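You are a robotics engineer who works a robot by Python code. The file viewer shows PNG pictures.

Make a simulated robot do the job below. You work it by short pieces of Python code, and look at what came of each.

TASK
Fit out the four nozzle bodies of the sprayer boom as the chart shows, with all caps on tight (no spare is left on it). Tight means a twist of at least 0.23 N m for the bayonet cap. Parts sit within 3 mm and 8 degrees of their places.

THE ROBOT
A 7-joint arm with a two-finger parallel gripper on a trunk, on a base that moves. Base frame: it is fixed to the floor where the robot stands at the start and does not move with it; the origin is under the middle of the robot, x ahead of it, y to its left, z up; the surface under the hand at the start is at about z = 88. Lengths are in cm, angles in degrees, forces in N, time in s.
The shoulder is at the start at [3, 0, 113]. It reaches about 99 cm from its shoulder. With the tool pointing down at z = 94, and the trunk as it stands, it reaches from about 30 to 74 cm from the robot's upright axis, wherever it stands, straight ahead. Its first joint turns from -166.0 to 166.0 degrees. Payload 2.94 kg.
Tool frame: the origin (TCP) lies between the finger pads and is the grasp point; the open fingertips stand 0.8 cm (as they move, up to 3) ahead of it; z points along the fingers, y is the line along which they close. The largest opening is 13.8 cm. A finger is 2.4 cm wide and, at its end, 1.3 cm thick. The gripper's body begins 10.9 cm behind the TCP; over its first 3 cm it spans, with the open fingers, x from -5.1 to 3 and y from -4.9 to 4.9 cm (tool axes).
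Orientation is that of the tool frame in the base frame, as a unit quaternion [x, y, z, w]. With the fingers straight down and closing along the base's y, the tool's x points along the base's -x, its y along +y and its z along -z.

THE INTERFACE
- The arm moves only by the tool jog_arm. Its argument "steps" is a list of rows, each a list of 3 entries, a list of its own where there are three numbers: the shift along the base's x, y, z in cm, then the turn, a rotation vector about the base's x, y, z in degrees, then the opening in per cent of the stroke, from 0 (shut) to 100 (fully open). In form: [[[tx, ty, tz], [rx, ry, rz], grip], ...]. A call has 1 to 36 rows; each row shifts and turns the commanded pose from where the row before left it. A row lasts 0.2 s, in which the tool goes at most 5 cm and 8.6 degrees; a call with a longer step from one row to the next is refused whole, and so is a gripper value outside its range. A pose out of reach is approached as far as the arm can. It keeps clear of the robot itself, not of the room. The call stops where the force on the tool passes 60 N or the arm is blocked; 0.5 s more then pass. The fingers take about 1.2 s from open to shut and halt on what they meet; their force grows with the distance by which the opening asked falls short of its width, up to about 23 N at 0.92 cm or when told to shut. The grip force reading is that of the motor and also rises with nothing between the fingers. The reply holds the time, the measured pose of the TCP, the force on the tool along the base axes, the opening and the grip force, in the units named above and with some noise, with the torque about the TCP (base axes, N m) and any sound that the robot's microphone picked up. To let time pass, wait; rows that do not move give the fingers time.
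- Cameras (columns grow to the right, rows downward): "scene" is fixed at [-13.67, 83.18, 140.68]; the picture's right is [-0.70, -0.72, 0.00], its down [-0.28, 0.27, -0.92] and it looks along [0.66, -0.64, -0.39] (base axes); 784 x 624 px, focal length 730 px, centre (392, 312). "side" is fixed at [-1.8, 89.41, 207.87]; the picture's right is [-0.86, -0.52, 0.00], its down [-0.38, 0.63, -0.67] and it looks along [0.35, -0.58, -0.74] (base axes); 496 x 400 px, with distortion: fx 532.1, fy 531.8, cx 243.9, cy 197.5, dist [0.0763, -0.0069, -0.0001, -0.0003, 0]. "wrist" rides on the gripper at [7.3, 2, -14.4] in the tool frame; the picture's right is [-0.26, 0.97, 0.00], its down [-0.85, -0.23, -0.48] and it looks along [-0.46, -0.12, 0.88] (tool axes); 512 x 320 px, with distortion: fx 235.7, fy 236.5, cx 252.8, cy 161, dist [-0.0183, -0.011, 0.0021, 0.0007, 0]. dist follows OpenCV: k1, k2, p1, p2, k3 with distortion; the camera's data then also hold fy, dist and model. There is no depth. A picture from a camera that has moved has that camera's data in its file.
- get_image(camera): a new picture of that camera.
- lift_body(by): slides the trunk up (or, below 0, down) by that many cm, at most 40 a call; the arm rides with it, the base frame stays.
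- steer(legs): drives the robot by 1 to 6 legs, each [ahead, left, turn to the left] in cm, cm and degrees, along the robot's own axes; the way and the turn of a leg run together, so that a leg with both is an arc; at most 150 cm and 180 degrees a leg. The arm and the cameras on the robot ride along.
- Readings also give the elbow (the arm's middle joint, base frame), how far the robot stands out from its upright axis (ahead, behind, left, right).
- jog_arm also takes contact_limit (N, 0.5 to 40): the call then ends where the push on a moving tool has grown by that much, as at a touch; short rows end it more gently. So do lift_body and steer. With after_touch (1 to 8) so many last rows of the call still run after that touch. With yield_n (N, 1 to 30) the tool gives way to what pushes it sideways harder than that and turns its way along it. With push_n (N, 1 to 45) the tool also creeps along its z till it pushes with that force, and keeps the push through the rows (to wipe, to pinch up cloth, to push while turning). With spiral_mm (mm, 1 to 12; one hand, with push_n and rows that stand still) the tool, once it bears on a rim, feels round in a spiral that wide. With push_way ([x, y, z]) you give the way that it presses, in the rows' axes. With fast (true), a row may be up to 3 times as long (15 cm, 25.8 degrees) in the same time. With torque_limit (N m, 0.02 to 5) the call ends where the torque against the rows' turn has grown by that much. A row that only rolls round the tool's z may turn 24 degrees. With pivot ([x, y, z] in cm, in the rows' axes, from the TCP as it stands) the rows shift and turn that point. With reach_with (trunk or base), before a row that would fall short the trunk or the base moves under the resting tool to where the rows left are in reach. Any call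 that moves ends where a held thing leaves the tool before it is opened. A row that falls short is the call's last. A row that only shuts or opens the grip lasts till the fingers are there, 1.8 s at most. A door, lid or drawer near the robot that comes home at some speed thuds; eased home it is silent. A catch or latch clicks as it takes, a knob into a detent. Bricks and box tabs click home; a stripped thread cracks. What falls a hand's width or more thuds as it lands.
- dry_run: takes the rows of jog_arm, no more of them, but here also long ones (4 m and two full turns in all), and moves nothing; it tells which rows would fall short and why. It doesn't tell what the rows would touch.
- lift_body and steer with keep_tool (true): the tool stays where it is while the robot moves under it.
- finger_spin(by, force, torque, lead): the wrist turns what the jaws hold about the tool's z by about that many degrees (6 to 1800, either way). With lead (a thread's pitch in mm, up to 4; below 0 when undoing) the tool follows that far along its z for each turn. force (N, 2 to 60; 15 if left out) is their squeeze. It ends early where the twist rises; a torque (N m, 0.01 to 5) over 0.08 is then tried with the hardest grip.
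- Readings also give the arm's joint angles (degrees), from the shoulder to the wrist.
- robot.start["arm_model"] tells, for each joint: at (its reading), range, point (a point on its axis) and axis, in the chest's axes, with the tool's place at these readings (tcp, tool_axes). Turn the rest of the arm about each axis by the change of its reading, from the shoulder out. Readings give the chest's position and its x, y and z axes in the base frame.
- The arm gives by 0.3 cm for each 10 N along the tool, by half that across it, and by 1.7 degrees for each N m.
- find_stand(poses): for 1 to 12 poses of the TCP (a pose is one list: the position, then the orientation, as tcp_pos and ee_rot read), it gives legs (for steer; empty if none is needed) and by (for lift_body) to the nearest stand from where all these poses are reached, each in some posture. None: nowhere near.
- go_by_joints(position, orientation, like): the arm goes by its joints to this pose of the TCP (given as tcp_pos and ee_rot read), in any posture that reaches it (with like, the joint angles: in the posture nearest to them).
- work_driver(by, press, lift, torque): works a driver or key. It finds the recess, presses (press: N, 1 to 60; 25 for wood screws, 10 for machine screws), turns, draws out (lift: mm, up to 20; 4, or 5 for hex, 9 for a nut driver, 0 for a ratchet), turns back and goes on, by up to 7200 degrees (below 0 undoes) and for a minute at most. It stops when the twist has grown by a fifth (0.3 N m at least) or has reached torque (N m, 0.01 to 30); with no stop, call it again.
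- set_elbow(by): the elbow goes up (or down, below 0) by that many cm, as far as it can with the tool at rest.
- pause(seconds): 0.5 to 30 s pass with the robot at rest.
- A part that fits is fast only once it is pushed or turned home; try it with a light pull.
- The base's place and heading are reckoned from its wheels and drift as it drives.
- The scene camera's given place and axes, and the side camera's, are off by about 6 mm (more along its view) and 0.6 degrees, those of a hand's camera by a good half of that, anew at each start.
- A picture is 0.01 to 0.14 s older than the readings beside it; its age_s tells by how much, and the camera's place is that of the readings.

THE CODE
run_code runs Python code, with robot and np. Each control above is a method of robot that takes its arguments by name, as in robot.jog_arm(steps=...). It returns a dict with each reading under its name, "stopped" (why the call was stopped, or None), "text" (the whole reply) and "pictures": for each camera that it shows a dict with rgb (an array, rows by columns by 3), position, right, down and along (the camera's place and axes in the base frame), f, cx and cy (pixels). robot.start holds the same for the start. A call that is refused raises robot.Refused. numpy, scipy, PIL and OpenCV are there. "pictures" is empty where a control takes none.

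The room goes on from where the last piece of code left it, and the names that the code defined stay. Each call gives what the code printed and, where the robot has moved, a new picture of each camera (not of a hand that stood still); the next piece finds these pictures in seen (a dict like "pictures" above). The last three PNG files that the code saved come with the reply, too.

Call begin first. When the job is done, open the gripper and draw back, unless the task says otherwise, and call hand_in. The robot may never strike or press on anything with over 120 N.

Request:
begin()

```text
The code runs in /workdir/runs/start0.
time_s: 0.0
tcp_pos: [35.9, -16.89, 120.12]
ee_rot: [0.0, 1.0, 0.001, 0.0]
contact_force: [0.6, 0.0, -0.5]
wrist_torque: [-0.01, -0.01, 0.02]
opening: 13.8
grip_force: 0.0
joint angles: [2.8, -2.7, -23.3, 100.8, -1.1, 81.7, -26.0]
elbow: [4.48, -1.2, 149.14]
trunk travel left (down, up): [-35.0, 10.4]
robot x, y, heading: [-0.01, 0.26, -0.2]
stands out: [41.0, 28.3, 28.3, 28.3]
chest position: [0.09, 0.04, 112.96]
chest axes: [[1.0, 0.0, 0.0], [0.0, 1.0, 0.0], [0.0, 0.0, 1.0]]
at 0 s; pictures: scene, wrist, side
```

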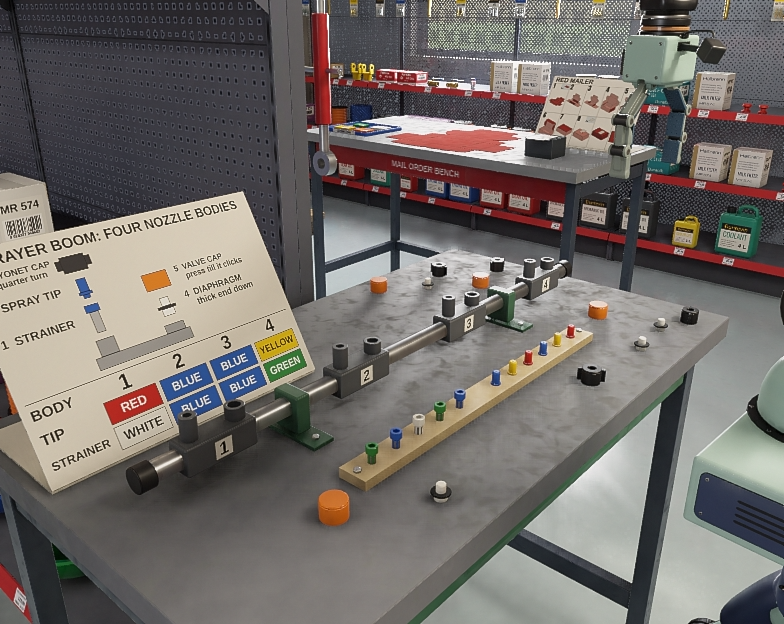

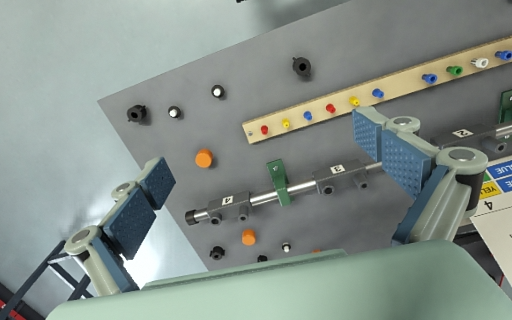

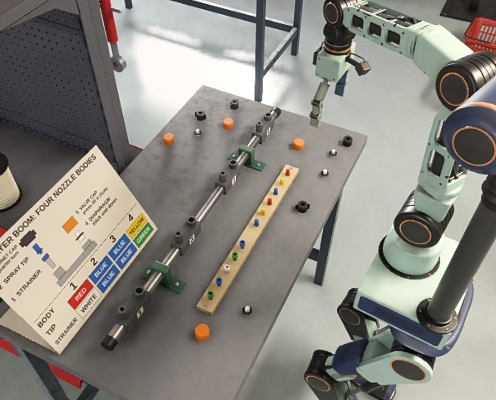

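```python
import numpy as np, cv2, os
from PIL import Image
print(robot.start.keys())
print(robot.start['text'] if 'text' in robot.start else '')
print(robot.start['arm_model'])
P=robot.start['pictures']
for k,v in P.items():
    print(k,{a:b for a,b in v.items() if a!='rgb'})
def save(img,name,box=None,s=1):
    if box is not None:
        img=img[box[1]:box[3],box[0]:box[2]]
    img=cv2.resize(np.ascontiguousarray(img),None,fx=s,fy=s,interpolation=cv2.INTER_CUBIC)
    Image.fromarray(img).save(name)
save(P['scene']['rgb'],'a.png',(0,180,340,500),3.5)
save(P['scene']['rgb'],'b.png',(300,230,740,540),3)
save(P['side']['rgb'],'c.png',(0,70,400,400),3)
print([m for m in dir(robot) if not m.startswith('_')])
```

```text
dict_keys(['stopped', 'text', 'time_s', 'tcp_pos', 'ee_rot', 'contact_force', 'wrist_torque', 'opening', 'grip_force', 'joint angles', 'elbow', 'trunk travel left (down, up)', 'robot x, y, heading', 'stands out', 'chest position', 'chest axes', 'pictures', 'arm_model'])
time_s: 0.0
tcp_pos: [35.9, -16.89, 120.12]
ee_rot: [0.0, 1.0, 0.001, 0.0]
contact_force: [0.6, 0.0, -0.5]
wrist_torque: [-0.01, -0.01, 0.02]
opening: 13.8
grip_force: 0.0
joint angles: [2.8, -2.7, -23.3, 100.8, -1.1, 81.7, -26.0]
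elbow: [4.48, -1.2, 149.14]
trunk travel left (down, up): [-35.0, 10.4]
robot x, y, heading: [-0.01, 0.26, -0.2]
stands out: [41.0, 28.3, 28.3, 28.3]
chest position: [0.09, 0.04, 112.96]
chest axes: [[1.0, 0.0, 0.0], [0.0, 1.0, 0.0], [0.0, 0.0, 1.0]]
{'at': [2.83, -2.73, -23.34, 100.85, -1.08, 81.66, -25.99], 'range': [[-164.0, 164.0], [-84.0, 118.0], [-147.0, 147.0], [2.0, 147.0], [-164.0, 164.0], [-115.0, 115.0], [-172.0, 172.0]], 'point': [[3.0, 0.0, -14.0], [3.0, 0.0, 0.0], [2.49, 0.02, 10.79], [4.36, -1.42, 36.11], [14.73, -6.56, 37.87], [35.9, -16.88, 34.41], [35.9, -16.87, 27.41]], 'axis': [[0.0, 0.0, -1.0], [0.0494, 0.9988, 0.0], [-0.0475, 0.0023, 0.9989], [0.4406, 0.8975, 0.0188], [0.8894, -0.4336, -0.1451], [0.4383, 0.8989, 0.0002], [0.0, 0.0002, -1.0]], 'slides': [False, False, False, False, False, False, False], 'tcp': [35.9, -16.87, 7.21], 'tool_axes': [[-1.0, 0.0, 0.0], [0.0, 1.0, 0.0002], [0.0, 0.0002, -1.0]]}
scene {'position': array([-13.67,  83.18, 140.68]), 'right': array([-0.6976, -0.7165,  0.    ]), 'down': array([-0.2765,  0.2692, -0.9225]), 'along': array([ 0.661 , -0.6435, -0.3859]), 'f': 730.4, 'cx': 392.0, 'cy': 312.0, 'age_s': 0.066}
wrist {'position': array([ 28.63, -14.88, 134.68]), 'right': array([ 2.616e-01,  9.652e-01, -6.000e-04]), 'down': array([ 0.8497, -0.23  ,  0.4746]), 'along': array([ 0.4579, -0.1246, -0.8802]), 'f': 235.7, 'cx': 252.8, 'cy': 161.0, 'fy': 236.5, 'dist': array([-0.0183, -0.011 ,  0.0021,  0.0007,  0.    ]), 'model': 'radial', 'age_s': 0.035}
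side {'position': array([ -1.8 ,  89.41, 207.87]), 'right': array([-0.8569, -0.5155,  0.    ]), 'down': array([-0.3812,  0.6336, -0.6732]), 'along': array([ 0.3471, -0.5769, -0.7395]), 'f': 532.1, 'cx': 243.9, 'cy': 197.5, 'fy': 531.8, 'dist': array([ 0.0763, -0.0069, -0.0001, -0.0003,  0.    ]), 'model': 'radial', 'age_s': 0.119}
['Refused', 'start']
at 0 s; pictures: a.png, b.png, c.png
```

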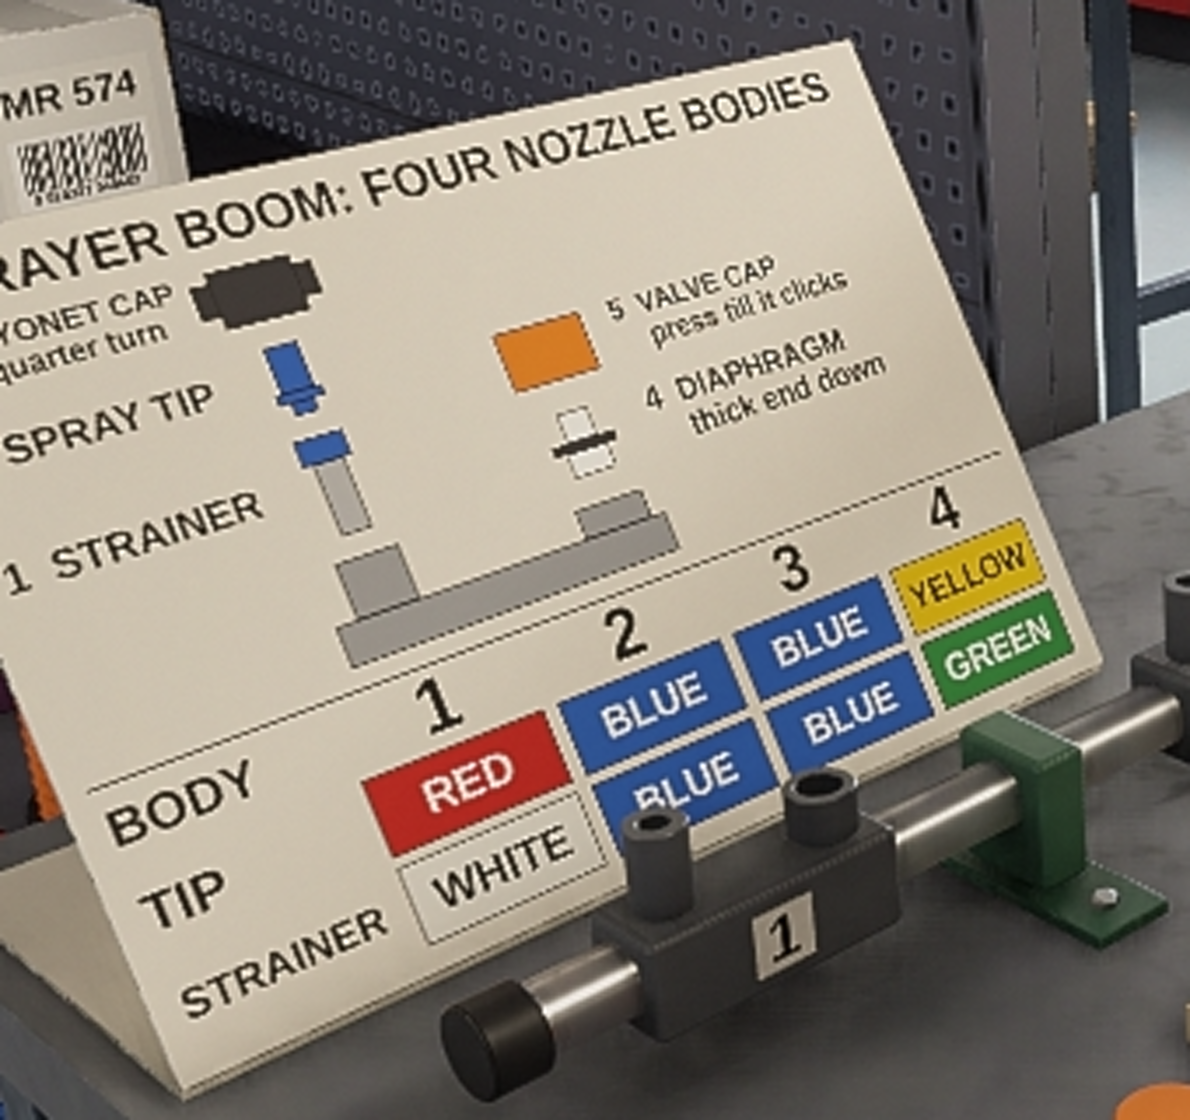

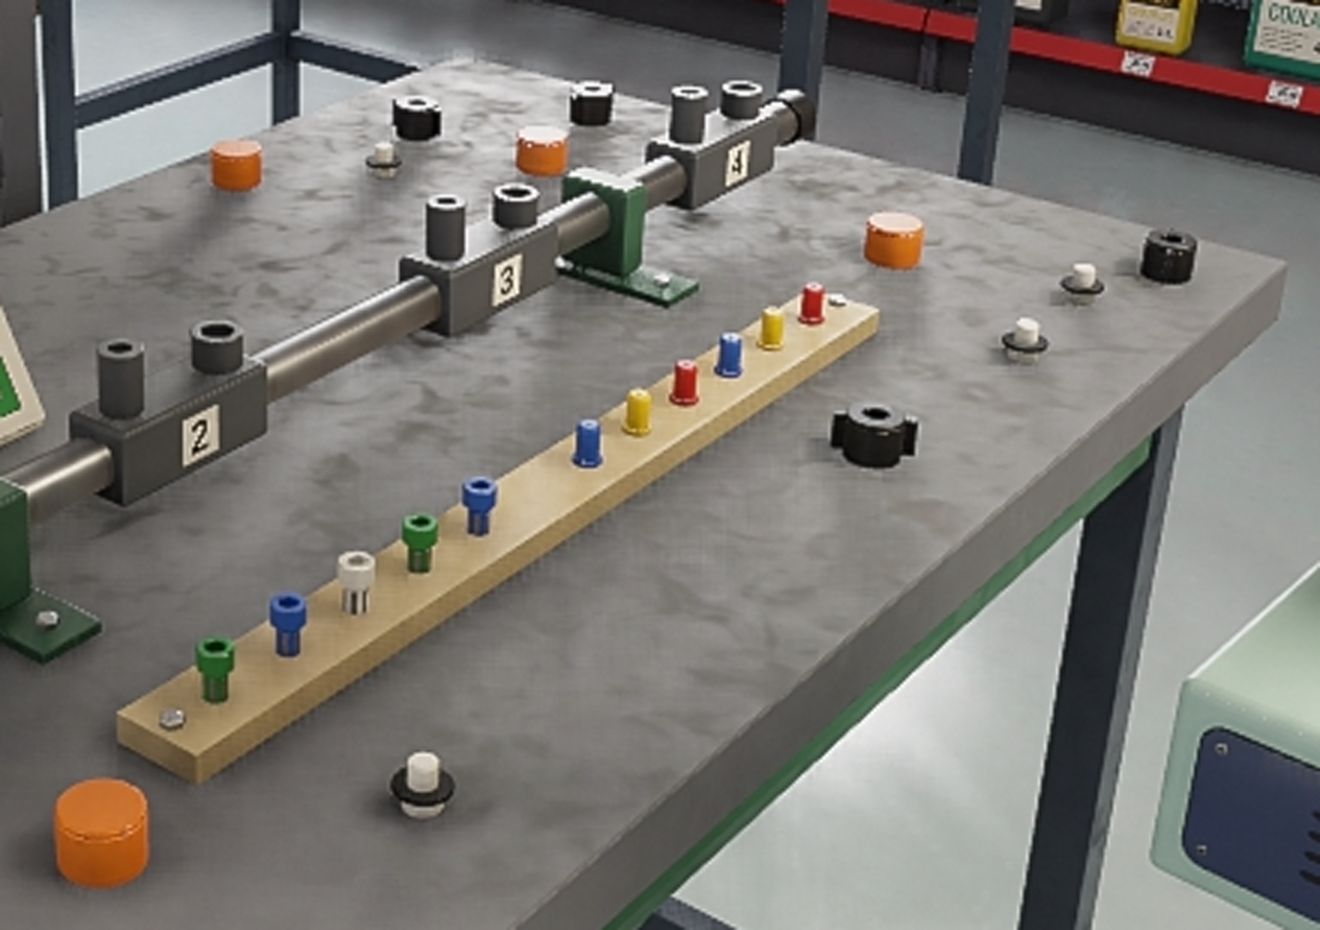

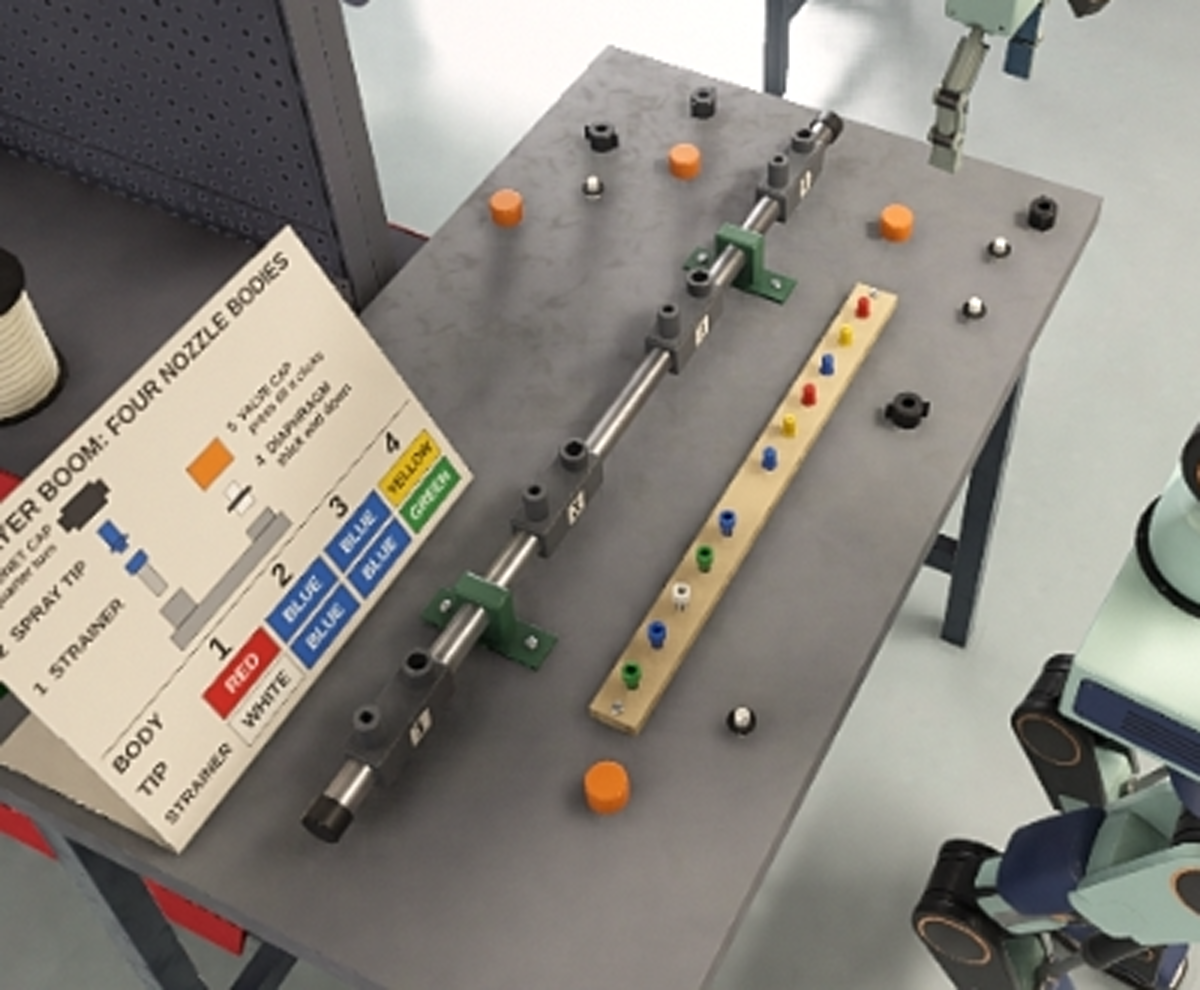

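```python
from scipy.spatial.transform import Rotation as Rot
from scipy.optimize import least_squares
import time, pickle
def KD(c):
    K=np.array([[c['f'],0,c['cx']],[0,c.get('fy',c['f']),c['cy']],[0,0,1.]])
    d=np.array(c.get('dist',np.zeros(5)),float)
    return K,d
def Rc(c):
    M=np.array([c['right'],c['down'],c['along']],float).T
    u,s,vt=np.linalg.svd(M); return u@vt
def ray(c,uv):
    K,d=KD(c)
    p=cv2.undistortPoints(np.array(uv,float).reshape(-1,1,2),K,d).reshape(2)
    r=Rc(c)@np.array([p[0],p[1],1.]); return np.array(c['position'],float),r/np.linalg.norm(r)
def proj(c,X):
    K,d=KD(c)
    X=np.array(X,float); sh=X.shape
    Y=(X.reshape(-1,3)-c['position'])@Rc(c)
    x=Y[:,0]/Y[:,2]; y=Y[:,1]/Y[:,2]; r2=x*x+y*y
    k=1+d[0]*r2+d[1]*r2*r2+d[4]*r2**3
    xd=x*k+2*d[2]*x*y+d[3]*(r2+2*x*x); yd=y*k+d[2]*(r2+2*y*y)+2*d[3]*x*y
    return np.stack([K[0,0]*xd+K[0,2],K[1,1]*yd+K[1,2]],-1).reshape(sh[:-1]+(2,))
def onz(c,uv,z):
    o,r=ray(c,uv); return o+r*(z-o[2])/r[2]
def tri(obs):
    A=np.zeros((3,3));b=np.zeros(3)
    for c,uv in obs:
        o,r=ray(c,uv); M=np.eye(3)-np.outer(r,r); A+=M;b+=M@o
    return np.linalg.solve(A,b)
sc,sd,wr=P['scene'],P['side'],P['wrist']
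B=lambda u,v:(300+u/3-.33,230+v/3-.33)
C=lambda u,v:(u/3-.33,70+v/3-.33)
A=lambda u,v:(u/3.5-.36,180+v/3.5-.36)
pts={'n1':(A(655,822),C(367,716)),'v1':(A(820,785),C(416,661)),
'n2':(B(120,348),C(534,492)),'v2':(B(217,331),C(574,448)),
'n3':(B(445,202),C(667,312)),'v3':(B(515,192),C(699,276)),
'n4':(B(689,93),C(778,161)),'v4':(B(741,88),C(803,134)),
'sG1':(B(215,645),C(631,671)),'sB1':(B(288,601),C(657,629)),'sW':(B(356,559),C(681,591)),'sG2':(B(420,521),C(704,554)),'sB2':(B(479,484),C(727,517)),
'tB1':(B(588,424),C(769,452)),'tY1':(B(638,394),C(789,420)),'tR1':(B(685,365),C(809,389)),'tB2':(B(730,338),C(827,359)),'tY2':(B(772,312),C(846,330)),'tR2':(B(812,287),C(863,302)),
'o1':(B(101,803),C(606,778)),'o2':(B(894,225),C(897,215)),'o3':(B(541,136),C(684,154)),'o4':(B(236,150),C(506,200)),
'd1':(B(423,760),C(742,712)),'d2':(B(1027,323),C(974,301)),'d3':(B(1085,269),C(1000,241)),'d4':(B(384,147),C(592,180)),
'b1':(B(876,414),C(907,403)),'b2':(B(1171,237),C(1044,205)),'b3':(B(592,90),C(703,95)),'b4':(B(416,104),C(601,131)),
'corner':(B(1287,262),C(1102,198)),'chartTR':(A(851,40),C(288,226)),'chartBR':(A(1102,665),C(472,478)),'chartBL':(A(187,1098),C(178,852))}
R0={}
for k,(a,b) in pts.items():
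    X=tri([(sc,a),(sd,b)]); R0[k]=X
    print(k,X.round(1),np.round(proj(sc,X)-a,1),np.round(proj(wr,X),0))
save(wr['rgb'],'a.png',None,3)
```

```text
n1 [57.2 47.9 96. ] [ 2.2 -0.7] [598. 119.]
v1 [57.9 41.1 94.4] [ 1.3 -0.4] [569. 126.]
n2 [59.2 22.5 95.9] [ 0.7 -0.2] [485. 156.]
v2 [60.  15.4 94.3] [ 0.9 -0.2] [441. 164.]
n3 [61.3 -2.9 95.8] [-0.1  0. ] [352. 193.]
v3 [ 62.3 -10.3  94.2] [ 0.3 -0. ] [315. 200.]
n4 [ 63.6 -28.9  95.5] [-0.2  0. ] [233. 226.]
v4 [ 64.4 -36.   94. ] [-0.2  0. ] [206. 230.]
sG1 [43.8 30.7 90.2] [ 0.9 -0.2] [516.  59.]
sB1 [44.3 25.9 90. ] [ 1.1 -0.2] [490.  67.]
sW [44.6 21.5 90.2] [ 0.7 -0.1] [467.  74.]
sG2 [44.9 16.9 90.1] [ 0.3 -0.1] [441.  82.]
sB2 [45.4 12.2 90.1] [ 0.5 -0.1] [416.  91.]
tB1 [46.1  3.1 89.7] [ 0.1 -0. ] [366. 106.]
tY1 [46.4 -1.5 89.7] [-0.1  0. ] [342. 114.]
tR1 [46.8 -6.1 89.7] [ 0. -0.] [319. 121.]
tB2 [ 47.2 -10.7  89.6] [-0.4  0. ] [297. 128.]
tY2 [ 47.5 -15.3  89.6] [-0.1  0. ] [275. 135.]
tR2 [ 47.9 -19.8  89.7] [-0.4  0. ] [254. 142.]
o1 [40.6 39.5 88.6] [ 1.8 -0.5] [552.  32.]
o2 [ 51.9 -35.7  87.9] [-0.2  0. ] [192. 171.]
o3 [ 77.9 -32.1  88.1] [ 0.1 -0. ] [240. 246.]
o4 [ 90.9 -14.8  88.1] [ 0.5 -0.1] [308. 265.]
d1 [34.3 28.1 88.1] [ 1.2 -0.2] [500.   5.]
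d2 [ 38.5 -27.7  87.9] [-0.9  0.1] [204. 107.]
d3 [ 40.1 -37.9  87.8] [-0.9  0.1] [162. 127.]
d4 [ 84.7 -23.   87.8] [-0.1  0. ] [276. 256.]
b1 [ 37.9 -10.6  88.4] [-0.7  0.1] [287.  81.]
b2 [ 38.2 -45.2  88.3] [-0.8  0. ] [125. 128.]
b3 [ 81.9 -42.8  88.1] [-0.2  0. ] [209. 262.]
b4 [ 88.4 -30.4  88.3] [-0.1  0. ] [255. 270.]
corner [ 33.8 -52.6  85.8] [-1.5  0. ] [ 90. 114.]
chartTR [ 85.3  19.9 113.5] [ 0.5 -0.1] [515. 325.]
chartBR [70.5 18.6 86.5] [ 0.6 -0.1] [428. 182.]
chartBL [67.1 61.4 86.5] [ 1.9 -0.8] [592. 131.]
at 0 s; pictures: a.png
```

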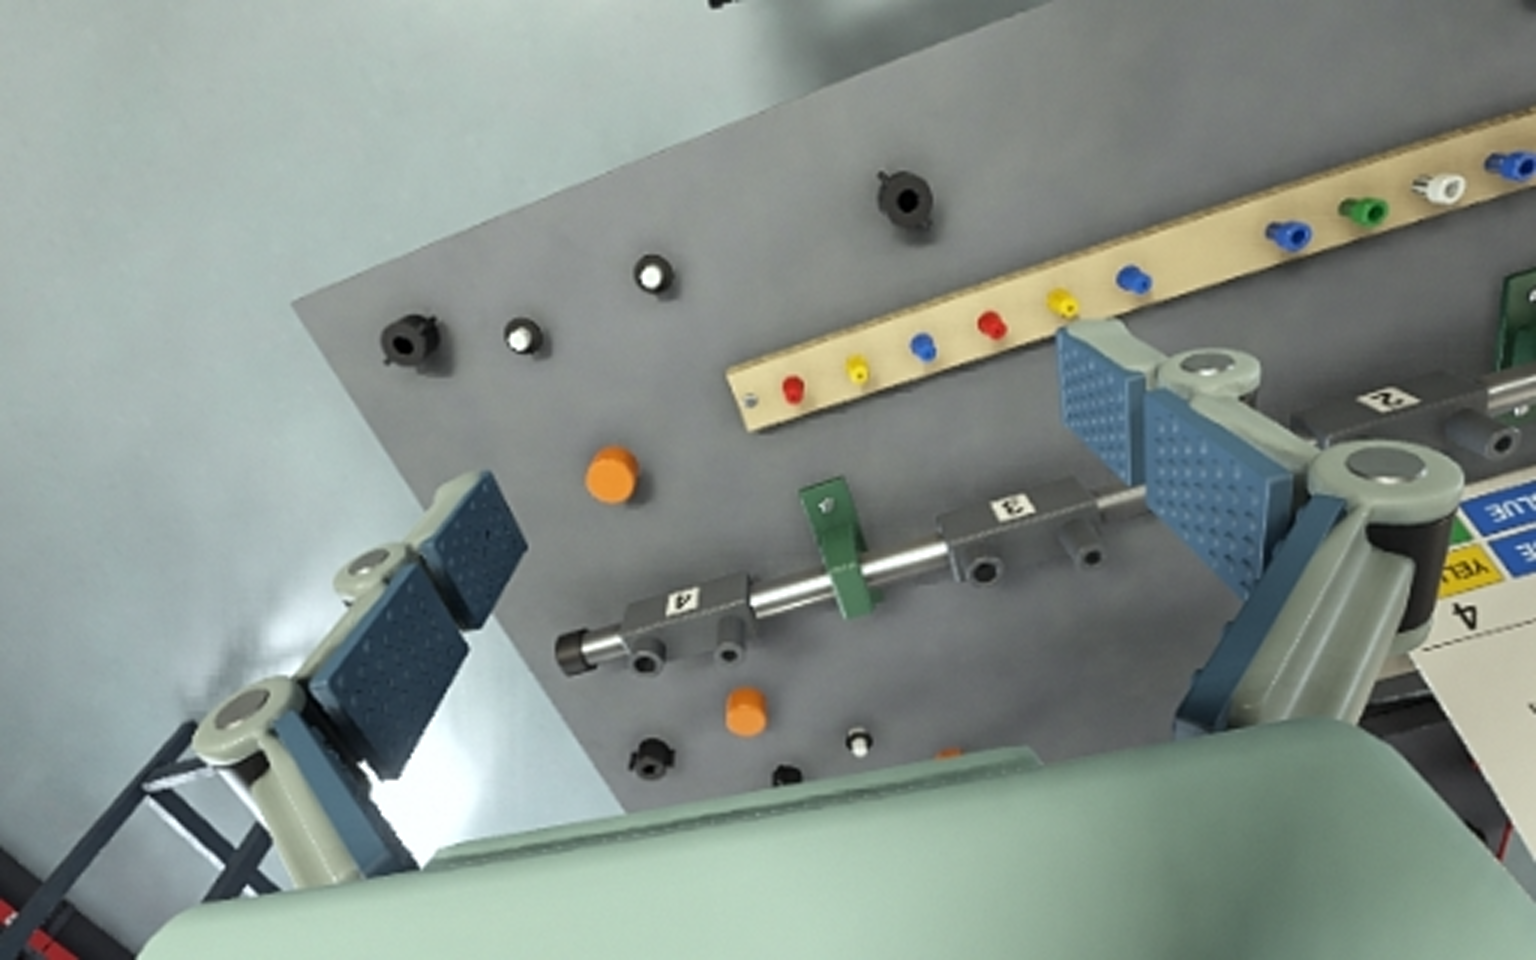

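```python
S={'r':robot.start,'grip':100.}
LOG=[]
def upd(r):
    S['r']=r
    LOG.append({k:v for k,v in r.items() if k!='pictures'})
    return r
def pos(): return np.array(S['r']['tcp_pos'],float)
def rot(): return Rot.from_quat(S['r']['ee_rot'])
RD=Rot.from_quat([0,1,0,0])
def Ryaw(yaw,tilt=0):
    # tilt>0: fingers lean forward (toward +x before yaw)
    return Rot.from_euler('z',yaw,degrees=True)*Rot.from_euler('y',-tilt,degrees=True)*RD
def brief(r=None):
    r=r or S['r']
    e=(Rot.from_quat(r['ee_rot'])*RD.inv()).as_euler('ZYX',degrees=True)
    extra=[l for l in r['text'].split('\n') if not any(l.startswith(k) for k in ['time_s','tcp_pos','ee_rot','contact_force','wrist_torque','opening','grip_force','joint angles','elbow','trunk travel','robot x','stands out','chest '])]
    print('t',r['time_s'],'p',r['tcp_pos'],'ypr',e.round(1),'F',r['contact_force'],'T',r['wrist_torque'],'op',r['opening'],'gf',r['grip_force'],'|',r['stopped'],extra)
def rows_to(p,R=None,grip=None,step=4.,astep=8.,p0=None,R0_=None):
    p0=pos() if p0 is None else np.array(p0,float)
    Ra=rot() if R0_ is None else R0_
    d=np.array(p,float)-p0
    rv=np.zeros(3) if R is None else (R*Ra.inv()).as_rotvec(degrees=True)
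    n=int(max(1,np.ceil(np.linalg.norm(d)/step),np.ceil(np.linalg.norm(rv)/astep)))
    g=S['grip'] if grip is None else grip
    return [[(d/n).tolist(),(rv/n).tolist(),float(g)] for _ in range(n)]
def jog(rows,**kw):
    for i in range(0,len(rows),36):
        r=upd(robot.jog_arm(steps=rows[i:i+36],**kw))
        S['grip']=rows[i:i+36][-1][2]
        if r['stopped']: break
    return r
def goto(p,R=None,grip=None,step=4.,astep=8.,**kw):
    return jog(rows_to(p,R,grip,step,astep),**kw)
VIEWS=[]
def snap(tag=''):
    r=robot.get_image(camera='wrist')
    c=dict(r['pictures']['wrist']); c['tag']=tag
    c['tcp']=np.array(r.get('tcp_pos',S['r']['tcp_pos'])); c['q']=np.array(r.get('ee_rot',S['r']['ee_rot'])); c['op']=r.get('opening',S['r']['opening'])
    VIEWS.append(c); return c
r=robot.get_image(camera='wrist'); print(r['text'], r.keys())
goto([45,0,112],Ryaw(0)); brief(); print(S['r']['text']); print(S['r']['pictures'].keys())
c=snap('s'); save(c['rgb'],'a.png',None,3)
for i in range(4):
    r=robot.get_image(camera='wrist'); print(r['pictures']['wrist']['position'],r['pictures']['wrist']['along'])
```

```text
taken dict_keys(['stopped', 'text', 'taken', 'pictures'])
t 1.7 p [44.91, 0.15, 112.09] ypr [-0.   0.1 -0.2] F [-0.1, -0.7, -0.3] T [0.06, -0.02, 0.0] op 13.8 gf 0.0 | None ["joints allow a turn about the tool's z of: [170.0, -170.0]"]
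time_s: 1.7
tcp_pos: [44.91, 0.15, 112.09]
ee_rot: [0.0, 1.0, -0.002, -0.001]
contact_force: [-0.1, -0.7, -0.3]
wrist_torque: [0.06, -0.02, 0.0]
opening: 13.8
grip_force: 0.0
joint angles: [-9.6, 7.5, -10.1, 103.1, 1.2, 69.7, -0.9]
elbow: [10.84, 0.56, 148.2]
joints allow a turn about the tool's z of: [170.0, -170.0]
trunk travel left (down, up): [-35.0, 10.4]
robot x, y, heading: [-0.01, 0.26, -0.2]
stands out: [50.0, 28.3, 28.3, 28.3]
chest position: [0.07, 0.02, 112.96]
chest axes: [[1.0, 0.0, 0.0002], [0.0, 1.0, 0.0002], [-0.0002, -0.0002, 1.0]]
dict_keys([])
[ 37.68   2.15 126.41] [ 0.4564 -0.1275 -0.8805]
[ 37.68   2.15 126.41] [ 0.4564 -0.1275 -0.8805]
[ 37.68   2.15 126.41] [ 0.4564 -0.1275 -0.8805]
[ 37.68   2.15 126.41] [ 0.4564 -0.1275 -0.8805]
at 2 s; pictures: scene, wrist, side, a.png
```

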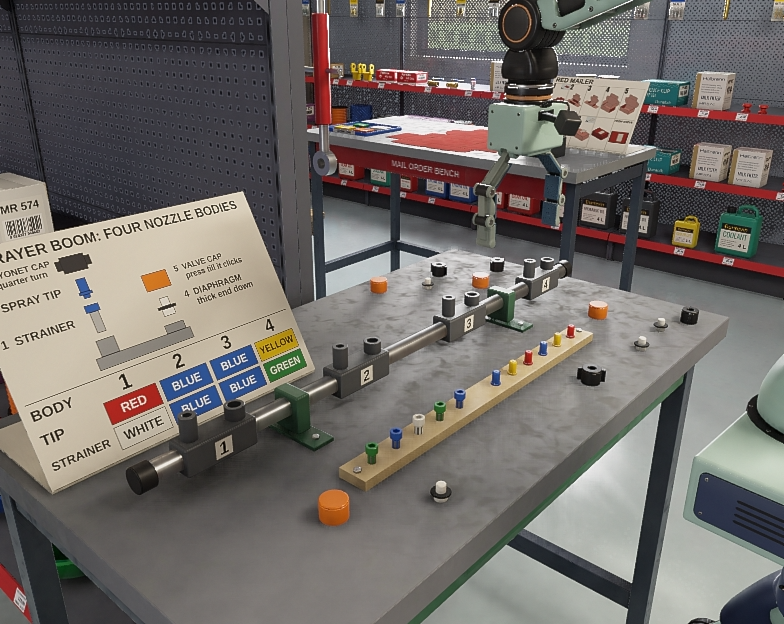

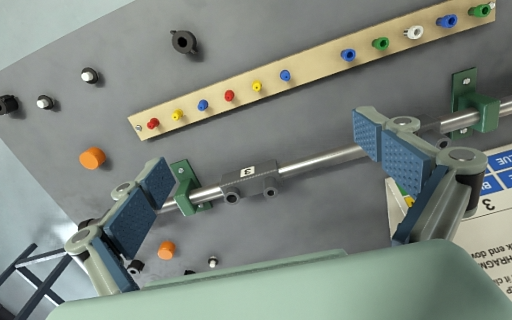

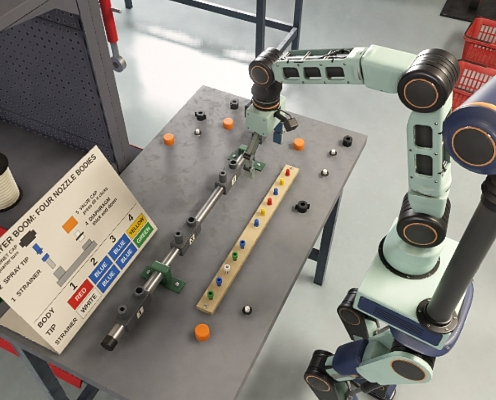

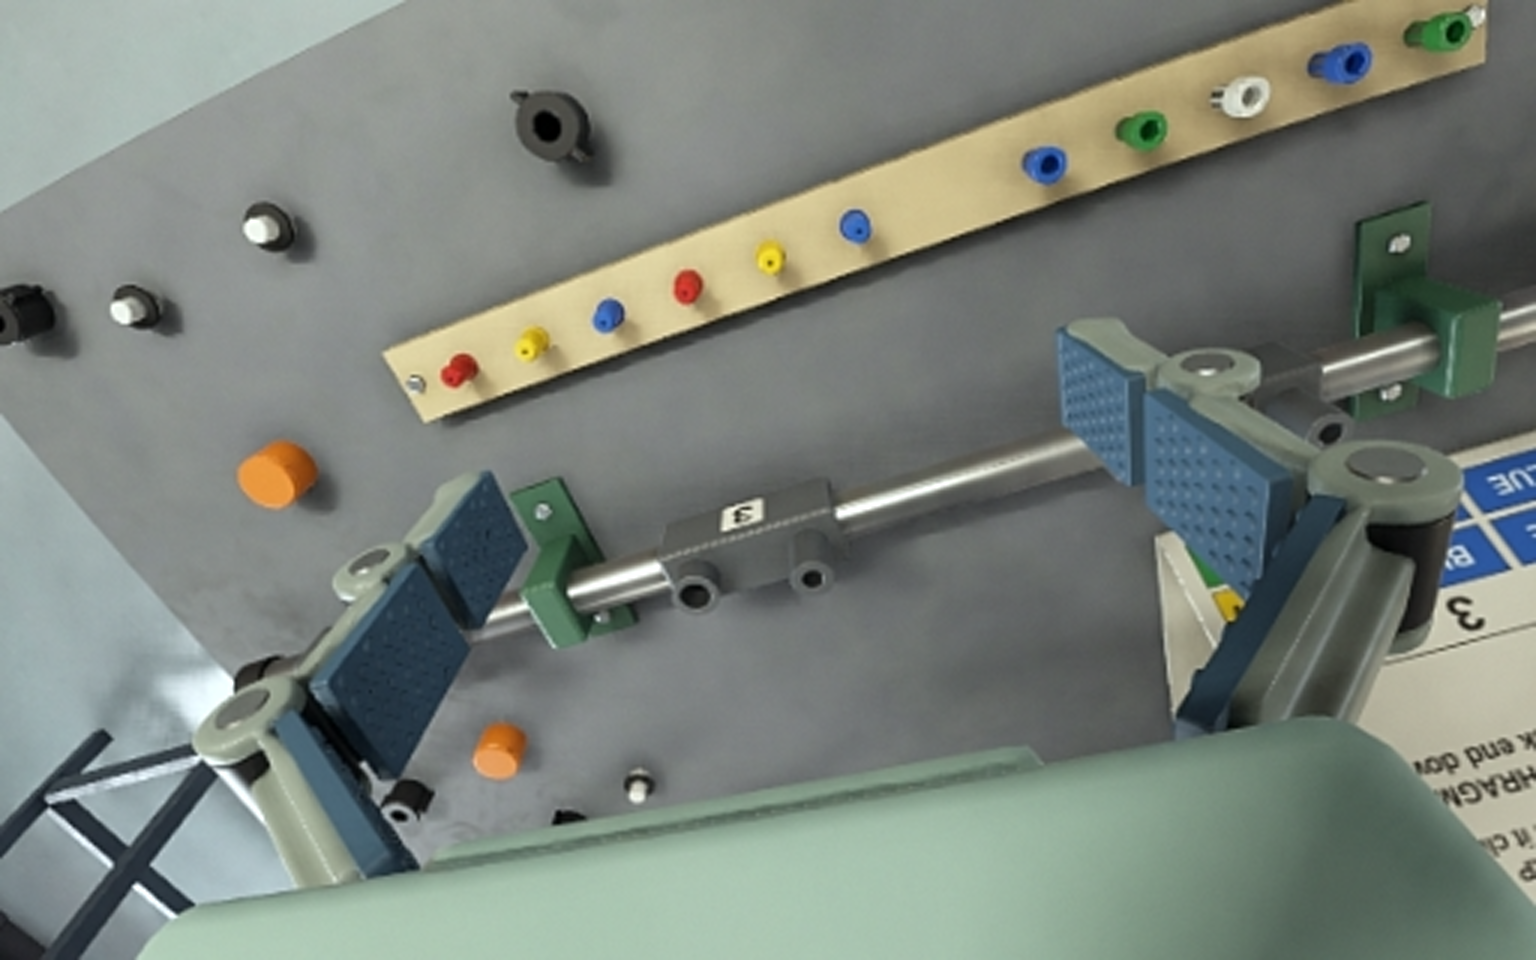

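```python
goto([52,42,116],Ryaw(0,25)); brief()
c=snap('chart'); save(np.rot90(c['rgb'],2),'a.png',None,3)
print(S['r']['joint angles'])
```

```text
t 4.4 p [51.96, 41.77, 116.05] ypr [ -0.2 -25.2  -0.2] F [0.6, -0.1, -0.8] T [-0.01, 0.0, 0.03] op 13.8 gf 0.0 | None ["joints allow a turn about the tool's z of: [130.0, -240.0]"]
[-46.3, 30.2, 3.1, 68.2, -22.3, 66.2, 55.3]
at 4 s; pictures: scene, wrist, side, a.png
```

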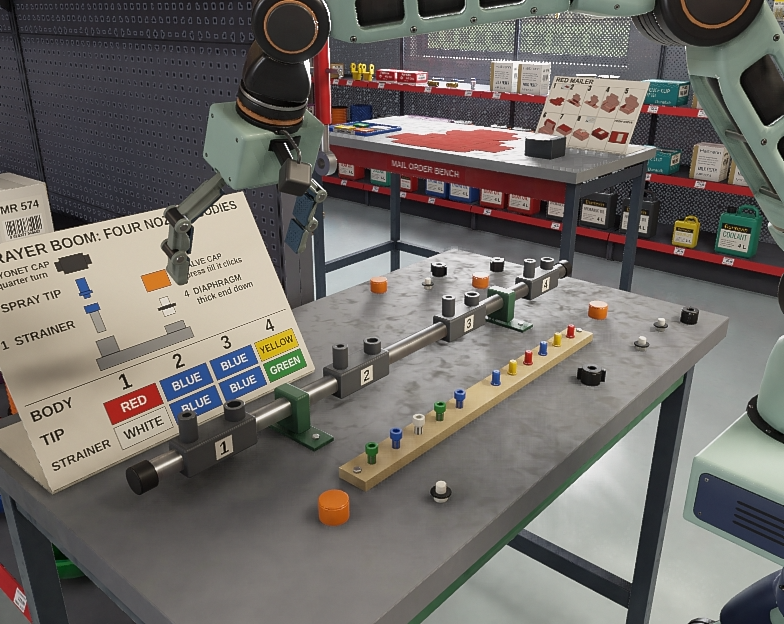

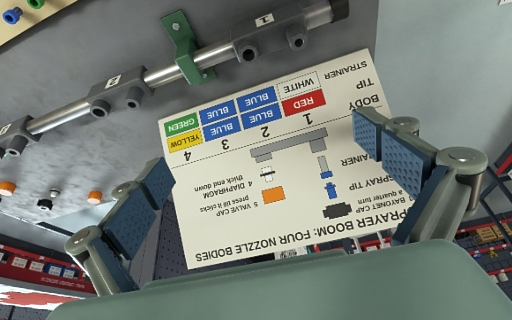

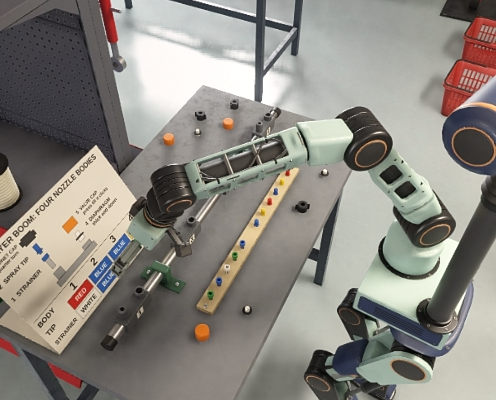

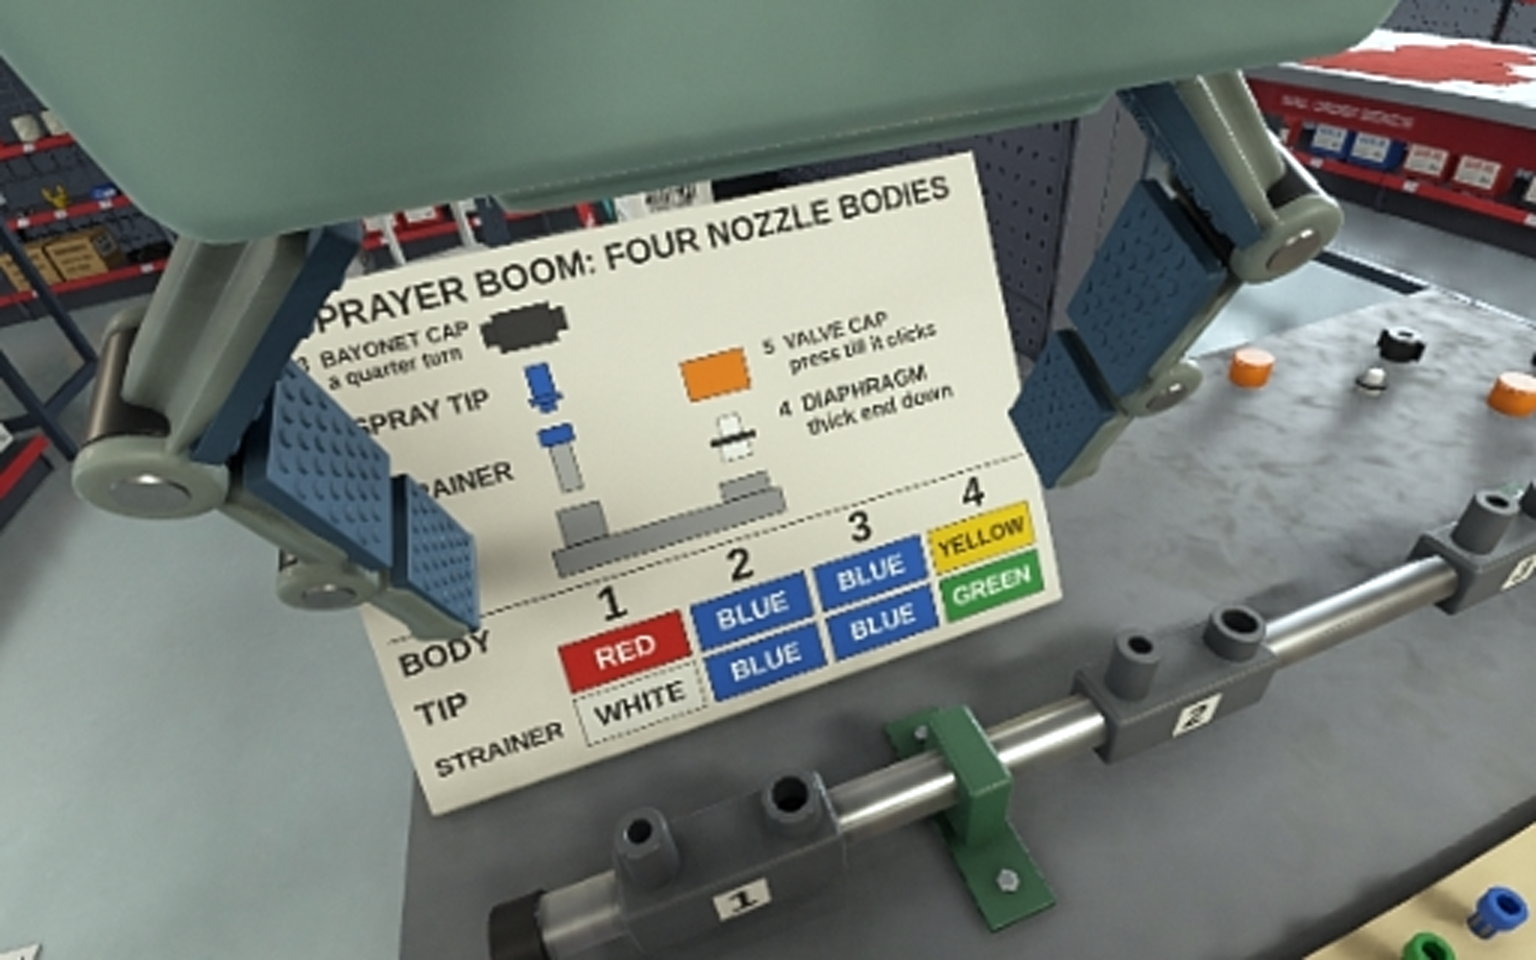

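```python
def still(n=2): return jog([[[0,0,0],[0,0,0],S['grip']]]*n)
CAL=[]
goto([46,20,110],Ryaw(0)); still(); CAL.append(snap('cal'))
for p,y,t in [([46,15,104],0,0),([46,15,104],60,0),([46,15,104],120,0),([46,15,104],165,0),([46,15,110],90,0),([46,10,104],20,0),([46,15,104],-45,0),([46,15,104],-90,0),([46,15,104],-135,0),([46,12,104],-45,0),([52,10,106],0,-20),([42,10,104],0,15)]:
    goto(p,Ryaw(y,t)); still(); brief(); CAL.append(snap('cal'))
def sheet(cs,name,cols=3,s=1):
    ims=[c['rgb'] if isinstance(c,dict) else c for c in cs]
    while len(ims)%cols: ims.append(np.zeros_like(ims[0]))
    save(np.vstack([np.hstack(ims[i:i+cols]) for i in range(0,len(ims),cols)]),name,None,s)
sheet(CAL,'a.png')
save(CAL[1]['rgb'],'b.png',None,3)
```

```text
t 7.8 p [46.08, 14.85, 103.89] ypr [0.2 0.1 0. ] F [1.1, -0.1, 0.5] T [0.01, -0.03, -0.01] op 13.8 gf 0.0 | None ['mean force: [-0.34, 0.11, 0.07]', "joints allow a turn about the tool's z of: [160.0, -240.0]"]
t 10.5 p [45.96, 15.09, 103.92] ypr [59.9  0.2 -0. ] F [-0.5, 0.5, -0.1] T [-0.02, 0.03, 0.02] op 13.8 gf 0.0 | None ['mean force: [-0.13, 0.17, 0.16]', "joints allow a turn about the tool's z of: [220.0, -180.0]"]
t 13.1 p [46.05, 15.16, 104.14] ypr [1.199e+02 1.000e-01 4.000e-01] F [0.3, -0.5, 0.0] T [-0.01, -0.01, 0.03] op 13.8 gf 0.1 | None ['mean force: [0.3, -0.3, -0.11]', "joints allow a turn about the tool's z of: [280.0, -120.0]"]
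t 15.5 p [45.78, 14.85, 103.93] ypr [165.1  -0.   -0.2] F [-0.2, 0.2, 0.2] T [-0.03, -0.01, -0.03] op 13.8 gf 0.0 | None ['mean force: [-0.08, -0.06, -0.14]', "joints allow a turn about the tool's z of: [330.0, -80.0]"]
t 18.4 p [46.02, 15.06, 110.1] ypr [90.   0.1 -0.1] F [0.0, 0.2, -0.1] T [-0.04, -0.02, -0.04] op 13.8 gf 0.1 | None ['mean force: [0.05, -0.05, -0.12]', "joints allow a turn about the tool's z of: [250.0, -110.0]"]
t 21.1 p [45.99, 10.1, 103.91] ypr [20.1 -0.1  0.1] F [-0.1, 0.9, 0.9] T [0.02, -0.01, 0.01] op 13.8 gf 0.1 | None ['mean force: [0.16, -0.28, 0.02]', "joints allow a turn about the tool's z of: [190.0, -220.0]"]
t 23.9 p [46.09, 14.93, 104.17] ypr [-45.2  -0.   -0.1] F [-0.9, 0.7, 0.6] T [0.01, -0.02, 0.01] op 13.8 gf 0.2 | None ['mean force: [0.25, -0.17, 0.14]', "joints allow a turn about the tool's z of: [160.0, -290.0]"]
t 25.9 p [45.99, 15.02, 103.87] ypr [-89.8   0.1  -0.2] F [0.0, 1.0, -0.1] T [0.0, -0.01, 0.02] op 13.8 gf 0.1 | None ['mean force: [0.23, 0.3, 0.25]', "joints allow a turn about the tool's z of: [70.0, -330.0]"]
t 28.0 p [45.96, 14.92, 103.95] ypr [-1.35e+02 -0.00e+00  1.00e-01] F [-0.1, 0.4, 0.0] T [0.04, 0.01, -0.02] op 13.8 gf 0.0 | None ['mean force: [-0.16, -0.27, 0.0]', "joints allow a turn about the tool's z of: [70.0, -360.0]"]
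t 31.3 p [45.99, 12.02, 104.05] ypr [-45.   -0.3   0.2] F [0.3, -0.7, -0.3] T [-0.01, -0.01, -0.02] op 13.8 gf 0.1 | None ['mean force: [-0.07, -0.12, 0.14]', "joints allow a turn about the tool's z of: [120.0, -290.0]"]
t 33.6 p [51.84, 10.14, 106.06] ypr [-0.2 20.4 -0. ] F [-0.2, -0.3, 0.1] T [0.05, 0.0, 0.0] op 13.8 gf 0.1 | None ['mean force: [0.09, -0.52, -0.09]', "joints allow a turn about the tool's z of: [190.0, -220.0]"]
t 35.6 p [42.11, 9.89, 104.0] ypr [  0.  -15.2  -0.2] F [-0.3, 0.2, -0.3] T [0.0, 0.0, -0.01] op 13.8 gf 0.0 | None ['mean force: [0.0, -0.19, 0.32]', "joints allow a turn about the tool's z of: [150.0, -190.0]"]
at 36 s; pictures: scene, wrist, side, a.png, b.png
```

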